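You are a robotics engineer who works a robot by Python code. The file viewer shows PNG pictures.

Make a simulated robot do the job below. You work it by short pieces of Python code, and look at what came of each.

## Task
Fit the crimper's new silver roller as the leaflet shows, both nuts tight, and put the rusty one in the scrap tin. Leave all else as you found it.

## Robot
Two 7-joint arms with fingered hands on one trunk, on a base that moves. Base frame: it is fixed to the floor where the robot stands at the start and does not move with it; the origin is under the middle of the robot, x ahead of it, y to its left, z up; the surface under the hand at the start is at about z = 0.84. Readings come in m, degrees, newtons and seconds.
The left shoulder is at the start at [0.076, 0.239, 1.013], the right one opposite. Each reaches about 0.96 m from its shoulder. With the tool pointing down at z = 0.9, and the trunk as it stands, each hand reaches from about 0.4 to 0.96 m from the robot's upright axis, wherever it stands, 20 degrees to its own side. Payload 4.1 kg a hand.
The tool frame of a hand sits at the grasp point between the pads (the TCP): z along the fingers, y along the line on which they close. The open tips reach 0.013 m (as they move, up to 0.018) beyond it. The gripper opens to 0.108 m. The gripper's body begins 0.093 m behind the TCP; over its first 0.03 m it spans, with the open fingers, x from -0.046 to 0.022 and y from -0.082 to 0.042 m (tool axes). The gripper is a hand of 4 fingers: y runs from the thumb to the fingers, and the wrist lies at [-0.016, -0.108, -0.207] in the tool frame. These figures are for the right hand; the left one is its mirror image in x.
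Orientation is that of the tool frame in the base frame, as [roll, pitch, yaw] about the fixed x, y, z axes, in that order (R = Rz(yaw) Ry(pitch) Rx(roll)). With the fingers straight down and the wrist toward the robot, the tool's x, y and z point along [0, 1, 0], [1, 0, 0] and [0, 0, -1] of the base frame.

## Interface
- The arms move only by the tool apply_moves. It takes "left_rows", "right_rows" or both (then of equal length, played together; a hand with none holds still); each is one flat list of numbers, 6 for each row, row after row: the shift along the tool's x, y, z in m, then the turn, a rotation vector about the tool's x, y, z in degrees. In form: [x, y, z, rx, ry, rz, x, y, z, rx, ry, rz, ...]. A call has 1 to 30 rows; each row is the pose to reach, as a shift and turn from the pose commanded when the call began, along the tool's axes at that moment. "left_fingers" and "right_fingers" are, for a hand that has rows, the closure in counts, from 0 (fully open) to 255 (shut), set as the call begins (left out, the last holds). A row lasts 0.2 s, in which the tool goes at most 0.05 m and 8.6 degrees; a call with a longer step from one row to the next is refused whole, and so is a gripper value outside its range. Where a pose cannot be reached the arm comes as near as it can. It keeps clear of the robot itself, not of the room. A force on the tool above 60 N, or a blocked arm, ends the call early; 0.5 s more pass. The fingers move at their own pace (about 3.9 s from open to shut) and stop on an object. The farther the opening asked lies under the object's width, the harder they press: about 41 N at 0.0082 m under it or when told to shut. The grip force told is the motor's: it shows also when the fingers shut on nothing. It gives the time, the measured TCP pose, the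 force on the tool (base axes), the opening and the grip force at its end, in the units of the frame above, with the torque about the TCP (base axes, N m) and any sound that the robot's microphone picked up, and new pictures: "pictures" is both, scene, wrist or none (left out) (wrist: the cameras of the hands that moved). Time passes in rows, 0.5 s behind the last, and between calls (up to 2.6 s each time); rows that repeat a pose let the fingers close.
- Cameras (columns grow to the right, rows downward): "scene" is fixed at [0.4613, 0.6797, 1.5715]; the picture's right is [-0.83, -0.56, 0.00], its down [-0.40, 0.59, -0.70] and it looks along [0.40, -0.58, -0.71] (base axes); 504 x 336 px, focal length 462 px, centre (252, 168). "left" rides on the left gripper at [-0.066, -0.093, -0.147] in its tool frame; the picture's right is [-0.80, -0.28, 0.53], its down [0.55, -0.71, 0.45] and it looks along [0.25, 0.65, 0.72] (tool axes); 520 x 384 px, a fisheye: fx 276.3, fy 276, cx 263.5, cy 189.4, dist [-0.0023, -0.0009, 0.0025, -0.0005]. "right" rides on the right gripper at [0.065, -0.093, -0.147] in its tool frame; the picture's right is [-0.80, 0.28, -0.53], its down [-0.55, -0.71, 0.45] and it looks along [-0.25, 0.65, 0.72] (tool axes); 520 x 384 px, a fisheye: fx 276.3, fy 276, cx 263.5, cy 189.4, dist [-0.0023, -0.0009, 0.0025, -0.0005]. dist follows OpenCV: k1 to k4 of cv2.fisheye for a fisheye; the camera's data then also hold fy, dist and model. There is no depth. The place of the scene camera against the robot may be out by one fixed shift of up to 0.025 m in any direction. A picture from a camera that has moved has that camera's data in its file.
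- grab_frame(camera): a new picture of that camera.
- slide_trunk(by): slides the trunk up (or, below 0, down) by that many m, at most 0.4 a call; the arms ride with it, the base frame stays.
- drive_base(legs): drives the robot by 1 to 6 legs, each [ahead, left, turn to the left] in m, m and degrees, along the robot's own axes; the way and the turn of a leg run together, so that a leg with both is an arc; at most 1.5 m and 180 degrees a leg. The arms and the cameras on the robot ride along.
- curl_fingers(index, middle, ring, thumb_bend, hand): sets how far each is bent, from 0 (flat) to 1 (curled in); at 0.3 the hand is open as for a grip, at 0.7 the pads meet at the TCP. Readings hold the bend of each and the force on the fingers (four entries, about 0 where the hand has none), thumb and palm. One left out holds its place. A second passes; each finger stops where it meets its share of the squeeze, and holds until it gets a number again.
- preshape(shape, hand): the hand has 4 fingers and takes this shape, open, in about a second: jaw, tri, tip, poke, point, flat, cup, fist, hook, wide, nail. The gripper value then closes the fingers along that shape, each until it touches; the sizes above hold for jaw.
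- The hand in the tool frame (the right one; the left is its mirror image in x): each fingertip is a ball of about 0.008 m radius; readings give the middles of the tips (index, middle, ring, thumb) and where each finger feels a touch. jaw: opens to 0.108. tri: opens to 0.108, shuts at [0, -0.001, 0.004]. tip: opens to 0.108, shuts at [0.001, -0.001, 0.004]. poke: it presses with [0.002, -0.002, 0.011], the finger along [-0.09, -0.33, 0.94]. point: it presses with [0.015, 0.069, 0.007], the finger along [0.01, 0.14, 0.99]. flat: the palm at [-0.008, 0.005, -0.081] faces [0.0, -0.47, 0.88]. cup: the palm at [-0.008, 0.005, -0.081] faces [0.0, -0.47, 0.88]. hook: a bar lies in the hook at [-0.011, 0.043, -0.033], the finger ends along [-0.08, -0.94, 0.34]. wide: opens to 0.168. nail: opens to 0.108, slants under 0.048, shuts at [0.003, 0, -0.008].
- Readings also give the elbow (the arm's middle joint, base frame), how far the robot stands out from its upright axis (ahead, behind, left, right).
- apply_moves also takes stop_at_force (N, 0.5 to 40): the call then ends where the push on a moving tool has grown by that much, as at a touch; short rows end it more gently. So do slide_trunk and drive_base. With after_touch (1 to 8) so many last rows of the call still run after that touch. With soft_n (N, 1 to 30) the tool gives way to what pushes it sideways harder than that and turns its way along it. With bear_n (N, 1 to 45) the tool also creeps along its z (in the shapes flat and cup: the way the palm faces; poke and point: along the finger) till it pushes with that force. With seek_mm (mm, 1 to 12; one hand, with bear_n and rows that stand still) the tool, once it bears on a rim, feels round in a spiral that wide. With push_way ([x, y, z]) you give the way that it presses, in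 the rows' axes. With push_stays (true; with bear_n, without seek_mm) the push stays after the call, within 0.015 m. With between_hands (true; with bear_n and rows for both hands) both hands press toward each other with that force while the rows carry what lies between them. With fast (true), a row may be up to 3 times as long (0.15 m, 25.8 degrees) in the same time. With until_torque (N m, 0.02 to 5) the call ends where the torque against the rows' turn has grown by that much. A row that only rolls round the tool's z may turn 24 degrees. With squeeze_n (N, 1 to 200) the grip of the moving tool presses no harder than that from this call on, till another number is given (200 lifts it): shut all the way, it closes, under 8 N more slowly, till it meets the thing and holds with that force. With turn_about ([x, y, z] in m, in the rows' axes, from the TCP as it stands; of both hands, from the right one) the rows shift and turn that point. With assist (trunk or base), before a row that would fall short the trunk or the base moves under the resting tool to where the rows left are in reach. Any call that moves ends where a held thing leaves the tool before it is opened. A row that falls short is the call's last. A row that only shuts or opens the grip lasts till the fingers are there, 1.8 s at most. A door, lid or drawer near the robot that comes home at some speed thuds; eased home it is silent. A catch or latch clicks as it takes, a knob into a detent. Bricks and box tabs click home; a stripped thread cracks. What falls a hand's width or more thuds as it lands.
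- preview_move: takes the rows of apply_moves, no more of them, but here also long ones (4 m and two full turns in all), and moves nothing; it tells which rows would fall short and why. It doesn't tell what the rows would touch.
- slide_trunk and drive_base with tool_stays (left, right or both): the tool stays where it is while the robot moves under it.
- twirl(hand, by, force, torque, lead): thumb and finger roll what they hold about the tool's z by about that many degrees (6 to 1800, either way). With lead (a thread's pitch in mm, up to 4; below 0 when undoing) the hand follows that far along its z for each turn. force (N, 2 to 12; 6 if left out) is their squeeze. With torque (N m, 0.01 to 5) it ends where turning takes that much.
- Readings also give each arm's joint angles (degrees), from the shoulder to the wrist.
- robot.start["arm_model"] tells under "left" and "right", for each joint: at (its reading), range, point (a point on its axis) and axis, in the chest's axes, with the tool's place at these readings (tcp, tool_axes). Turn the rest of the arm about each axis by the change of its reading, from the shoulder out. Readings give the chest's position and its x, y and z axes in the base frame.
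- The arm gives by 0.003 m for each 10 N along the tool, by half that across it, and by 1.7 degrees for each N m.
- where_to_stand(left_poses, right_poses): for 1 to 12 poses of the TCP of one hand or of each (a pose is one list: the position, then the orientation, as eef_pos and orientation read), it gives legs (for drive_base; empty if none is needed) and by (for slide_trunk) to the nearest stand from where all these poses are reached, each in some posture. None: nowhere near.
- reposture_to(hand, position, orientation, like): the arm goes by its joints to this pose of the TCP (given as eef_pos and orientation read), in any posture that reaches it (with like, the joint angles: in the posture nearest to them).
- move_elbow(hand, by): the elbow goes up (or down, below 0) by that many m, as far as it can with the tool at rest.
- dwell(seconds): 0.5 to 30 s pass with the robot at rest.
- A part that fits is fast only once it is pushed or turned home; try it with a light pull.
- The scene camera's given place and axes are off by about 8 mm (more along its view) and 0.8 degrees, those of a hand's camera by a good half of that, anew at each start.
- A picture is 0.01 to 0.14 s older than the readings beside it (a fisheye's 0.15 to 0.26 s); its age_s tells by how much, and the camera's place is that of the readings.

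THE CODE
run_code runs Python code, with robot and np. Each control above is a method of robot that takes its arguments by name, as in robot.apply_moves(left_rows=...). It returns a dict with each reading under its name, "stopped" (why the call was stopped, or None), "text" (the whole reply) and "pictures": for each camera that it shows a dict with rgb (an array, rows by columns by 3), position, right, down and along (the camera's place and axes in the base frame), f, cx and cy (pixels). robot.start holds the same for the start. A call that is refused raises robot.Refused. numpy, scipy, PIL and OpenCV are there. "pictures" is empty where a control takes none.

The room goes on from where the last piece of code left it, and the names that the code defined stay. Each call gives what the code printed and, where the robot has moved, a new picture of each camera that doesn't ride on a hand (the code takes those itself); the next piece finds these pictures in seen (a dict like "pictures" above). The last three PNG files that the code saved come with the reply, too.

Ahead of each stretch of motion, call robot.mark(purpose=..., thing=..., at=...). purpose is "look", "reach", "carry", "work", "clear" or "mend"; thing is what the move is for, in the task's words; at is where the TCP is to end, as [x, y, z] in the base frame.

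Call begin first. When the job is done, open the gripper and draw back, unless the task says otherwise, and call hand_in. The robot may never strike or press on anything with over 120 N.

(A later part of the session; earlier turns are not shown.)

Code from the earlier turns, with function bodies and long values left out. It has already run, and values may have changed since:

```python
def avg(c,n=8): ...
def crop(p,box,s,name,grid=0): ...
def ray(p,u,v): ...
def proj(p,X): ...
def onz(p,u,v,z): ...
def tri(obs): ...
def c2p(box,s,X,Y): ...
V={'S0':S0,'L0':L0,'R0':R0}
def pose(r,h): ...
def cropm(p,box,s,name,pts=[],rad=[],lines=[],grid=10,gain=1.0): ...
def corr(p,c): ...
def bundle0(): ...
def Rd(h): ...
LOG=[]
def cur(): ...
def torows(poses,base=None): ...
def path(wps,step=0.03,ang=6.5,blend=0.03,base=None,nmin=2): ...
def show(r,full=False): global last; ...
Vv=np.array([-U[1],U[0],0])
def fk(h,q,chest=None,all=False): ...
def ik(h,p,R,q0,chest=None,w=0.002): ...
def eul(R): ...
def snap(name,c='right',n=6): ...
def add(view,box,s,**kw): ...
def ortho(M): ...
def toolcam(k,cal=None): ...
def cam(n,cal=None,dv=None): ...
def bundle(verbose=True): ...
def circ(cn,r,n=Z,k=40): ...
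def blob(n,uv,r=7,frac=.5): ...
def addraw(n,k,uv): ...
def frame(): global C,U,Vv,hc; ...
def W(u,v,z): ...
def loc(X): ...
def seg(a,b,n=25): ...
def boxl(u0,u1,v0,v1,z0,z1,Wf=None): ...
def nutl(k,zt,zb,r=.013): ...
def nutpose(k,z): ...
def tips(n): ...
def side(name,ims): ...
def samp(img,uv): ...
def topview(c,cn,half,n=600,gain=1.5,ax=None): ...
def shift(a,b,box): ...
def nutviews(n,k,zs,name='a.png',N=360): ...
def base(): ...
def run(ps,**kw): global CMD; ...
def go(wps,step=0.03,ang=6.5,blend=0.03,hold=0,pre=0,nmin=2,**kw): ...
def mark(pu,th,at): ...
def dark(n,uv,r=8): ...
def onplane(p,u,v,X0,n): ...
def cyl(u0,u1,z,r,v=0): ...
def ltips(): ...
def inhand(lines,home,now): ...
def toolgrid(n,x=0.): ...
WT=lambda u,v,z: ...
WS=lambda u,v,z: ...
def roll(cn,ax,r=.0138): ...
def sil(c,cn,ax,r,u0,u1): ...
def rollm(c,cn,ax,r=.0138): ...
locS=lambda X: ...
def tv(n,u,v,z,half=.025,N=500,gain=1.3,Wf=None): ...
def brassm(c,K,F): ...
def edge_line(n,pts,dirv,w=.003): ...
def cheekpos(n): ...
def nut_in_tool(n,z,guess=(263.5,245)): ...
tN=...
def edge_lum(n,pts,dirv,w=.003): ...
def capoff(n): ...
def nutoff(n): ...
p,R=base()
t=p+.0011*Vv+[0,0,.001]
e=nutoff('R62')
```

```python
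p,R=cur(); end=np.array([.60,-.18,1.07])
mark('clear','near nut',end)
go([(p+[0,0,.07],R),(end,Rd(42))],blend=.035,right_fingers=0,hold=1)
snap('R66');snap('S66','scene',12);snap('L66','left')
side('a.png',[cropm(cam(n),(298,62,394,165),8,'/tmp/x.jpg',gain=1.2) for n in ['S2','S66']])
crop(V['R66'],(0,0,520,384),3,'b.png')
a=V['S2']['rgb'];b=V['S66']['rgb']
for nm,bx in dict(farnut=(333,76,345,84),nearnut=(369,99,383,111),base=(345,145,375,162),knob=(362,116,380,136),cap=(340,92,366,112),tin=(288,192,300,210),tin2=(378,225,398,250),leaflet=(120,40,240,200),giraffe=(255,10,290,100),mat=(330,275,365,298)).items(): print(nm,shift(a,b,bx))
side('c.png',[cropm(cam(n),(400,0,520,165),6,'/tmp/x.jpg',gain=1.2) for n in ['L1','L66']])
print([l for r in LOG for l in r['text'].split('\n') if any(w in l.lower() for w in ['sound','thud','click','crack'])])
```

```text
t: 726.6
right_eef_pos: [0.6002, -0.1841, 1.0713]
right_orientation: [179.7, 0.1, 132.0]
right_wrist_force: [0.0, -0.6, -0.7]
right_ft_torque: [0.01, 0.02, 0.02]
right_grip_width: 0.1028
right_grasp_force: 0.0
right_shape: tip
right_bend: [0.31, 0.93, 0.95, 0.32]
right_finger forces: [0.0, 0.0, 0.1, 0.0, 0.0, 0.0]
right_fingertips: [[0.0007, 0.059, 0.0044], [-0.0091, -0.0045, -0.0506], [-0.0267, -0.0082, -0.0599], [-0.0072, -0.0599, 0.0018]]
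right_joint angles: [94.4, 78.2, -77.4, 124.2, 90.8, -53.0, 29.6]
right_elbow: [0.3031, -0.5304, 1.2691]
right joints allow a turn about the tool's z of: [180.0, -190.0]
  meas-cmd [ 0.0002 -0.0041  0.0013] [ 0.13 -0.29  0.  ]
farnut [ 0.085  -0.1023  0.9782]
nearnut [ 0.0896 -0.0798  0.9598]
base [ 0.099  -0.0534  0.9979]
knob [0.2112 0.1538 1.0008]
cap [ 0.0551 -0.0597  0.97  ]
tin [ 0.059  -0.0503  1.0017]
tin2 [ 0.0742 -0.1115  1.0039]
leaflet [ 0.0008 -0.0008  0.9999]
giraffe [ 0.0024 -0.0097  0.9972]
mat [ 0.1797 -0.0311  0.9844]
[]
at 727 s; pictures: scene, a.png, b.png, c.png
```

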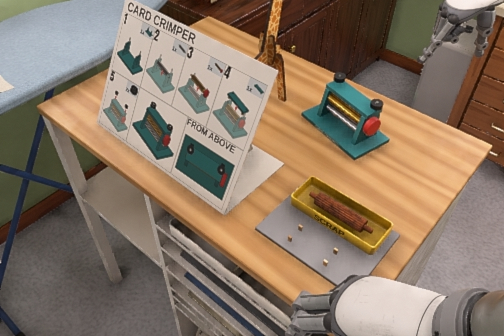

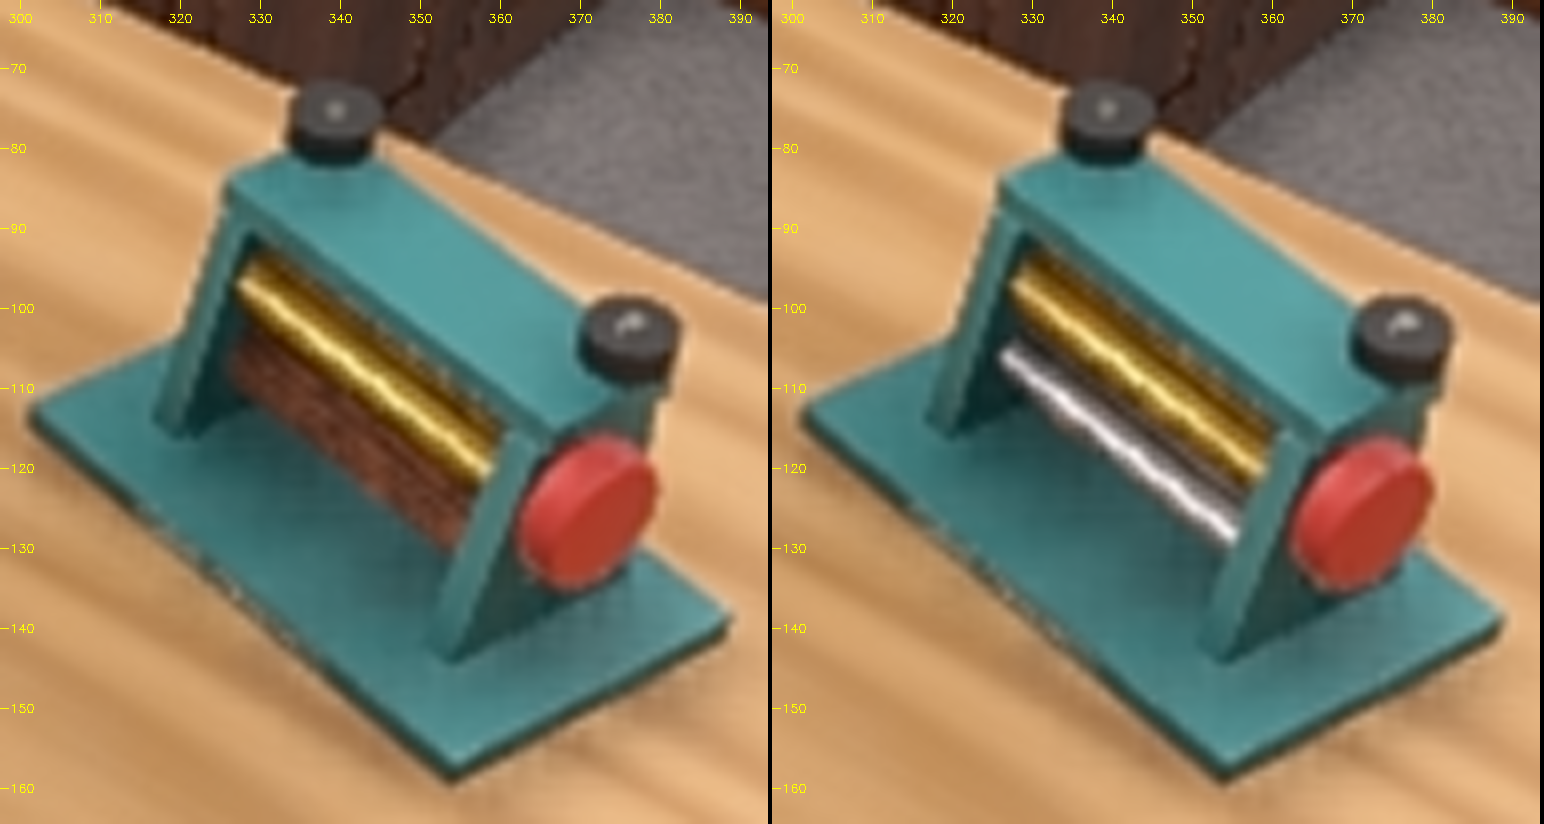

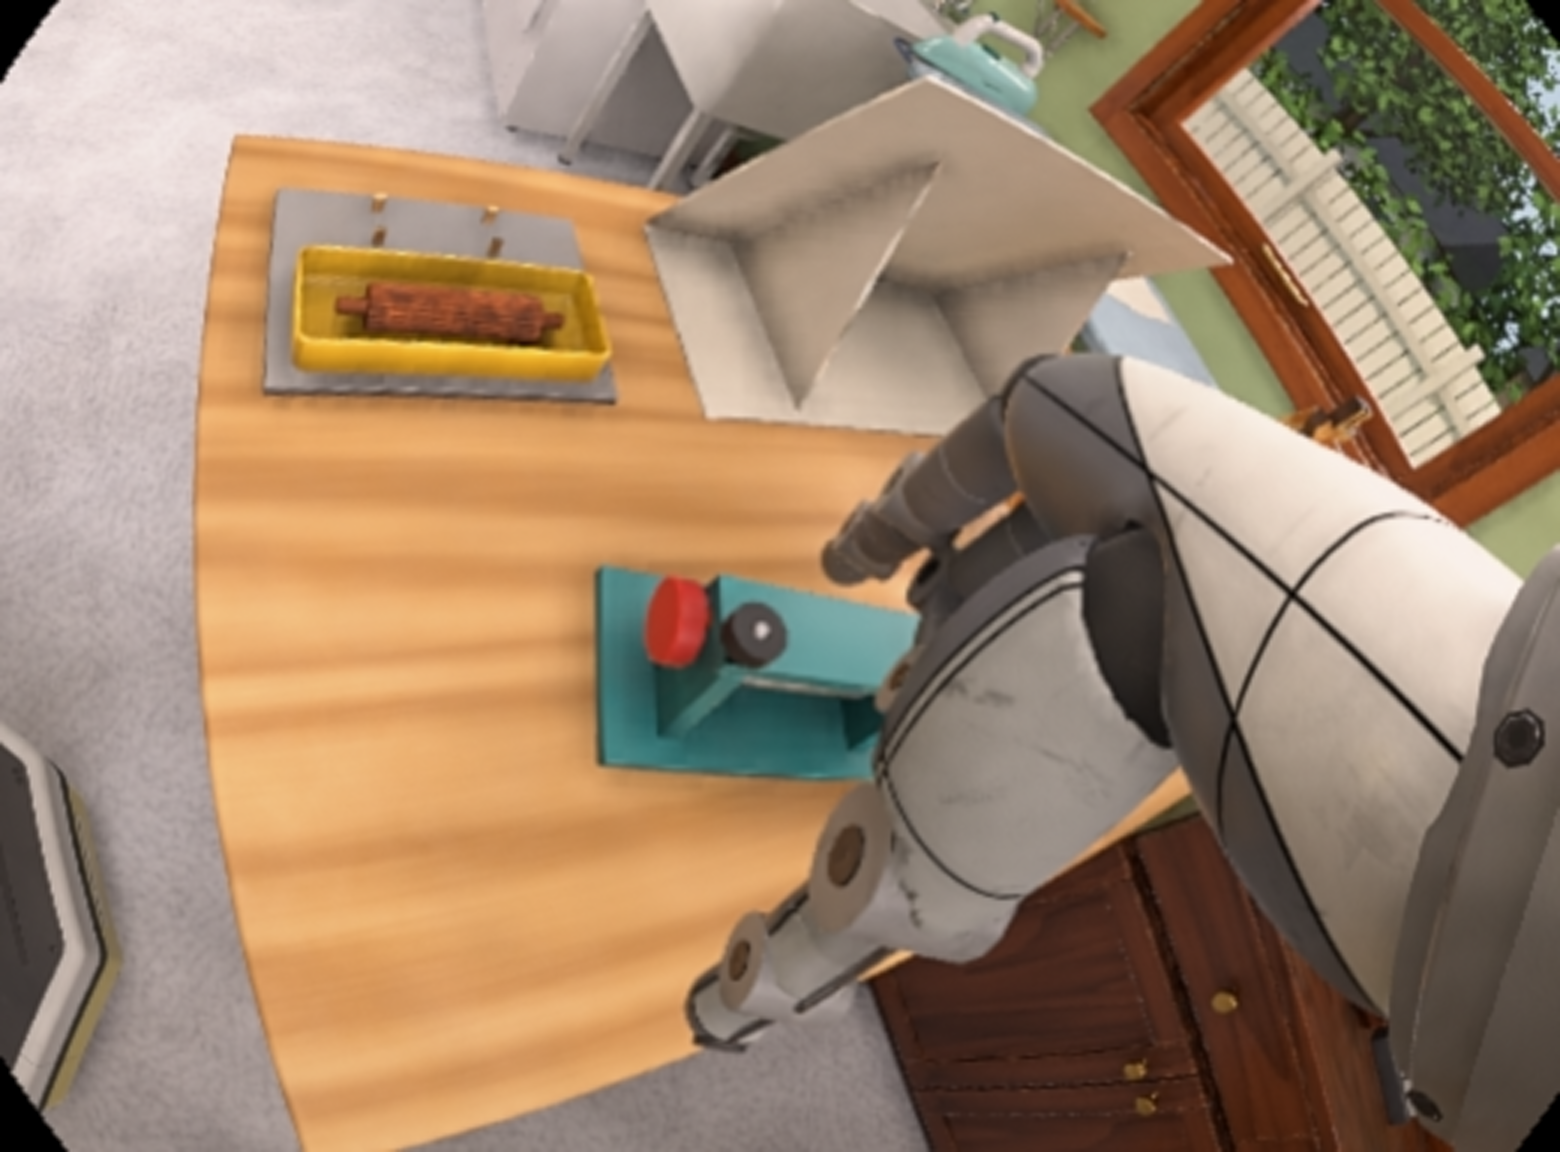

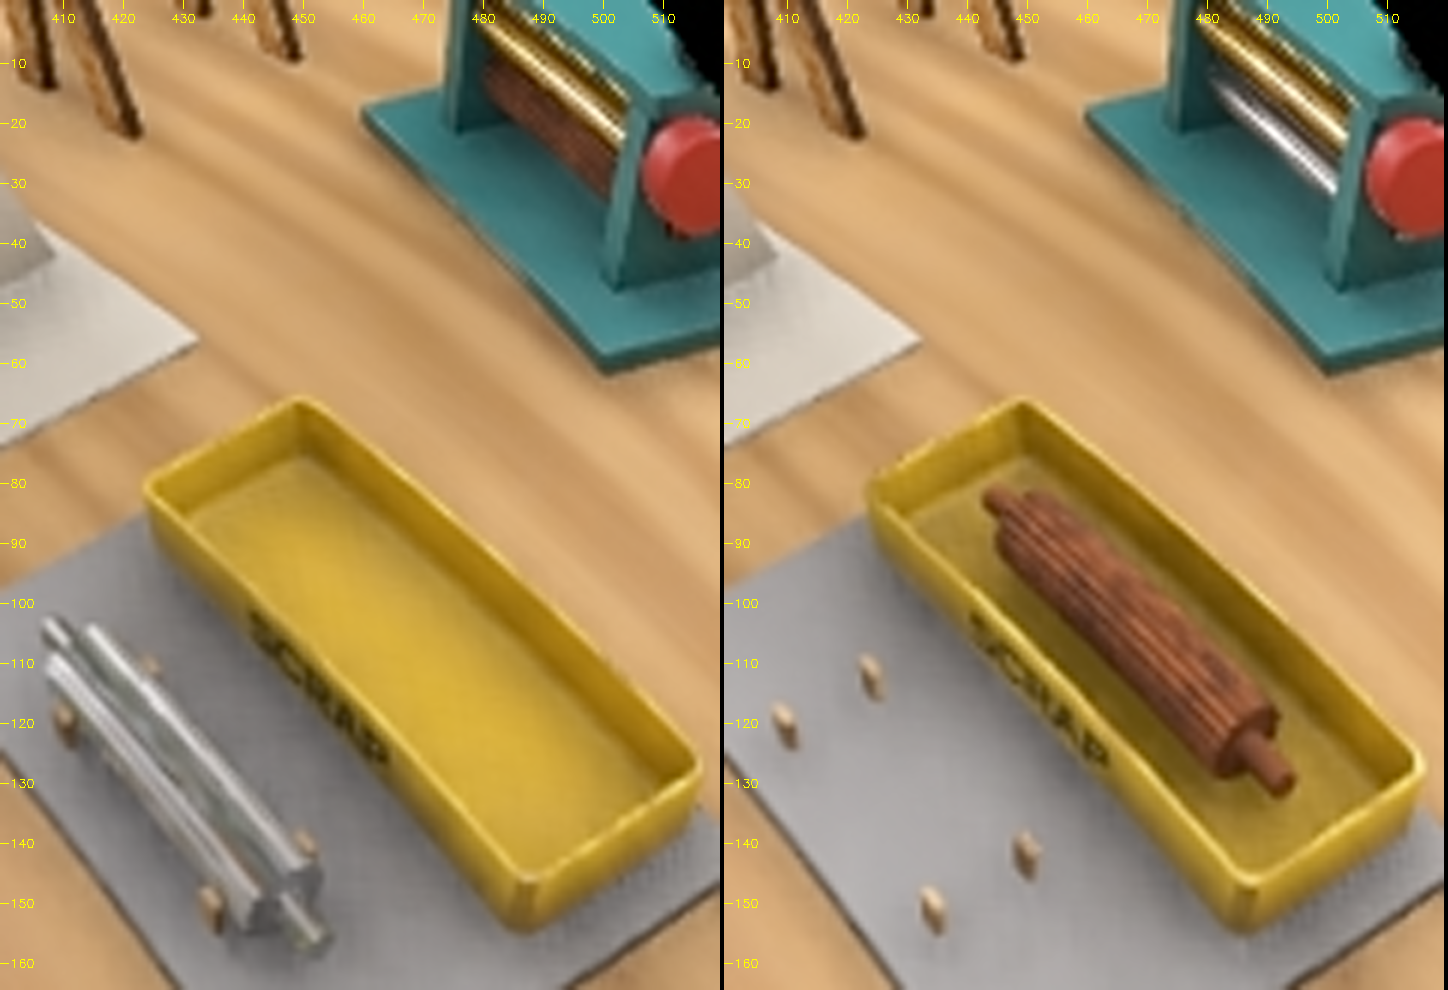

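Request:
hand_in()

```text
Handed in.
```

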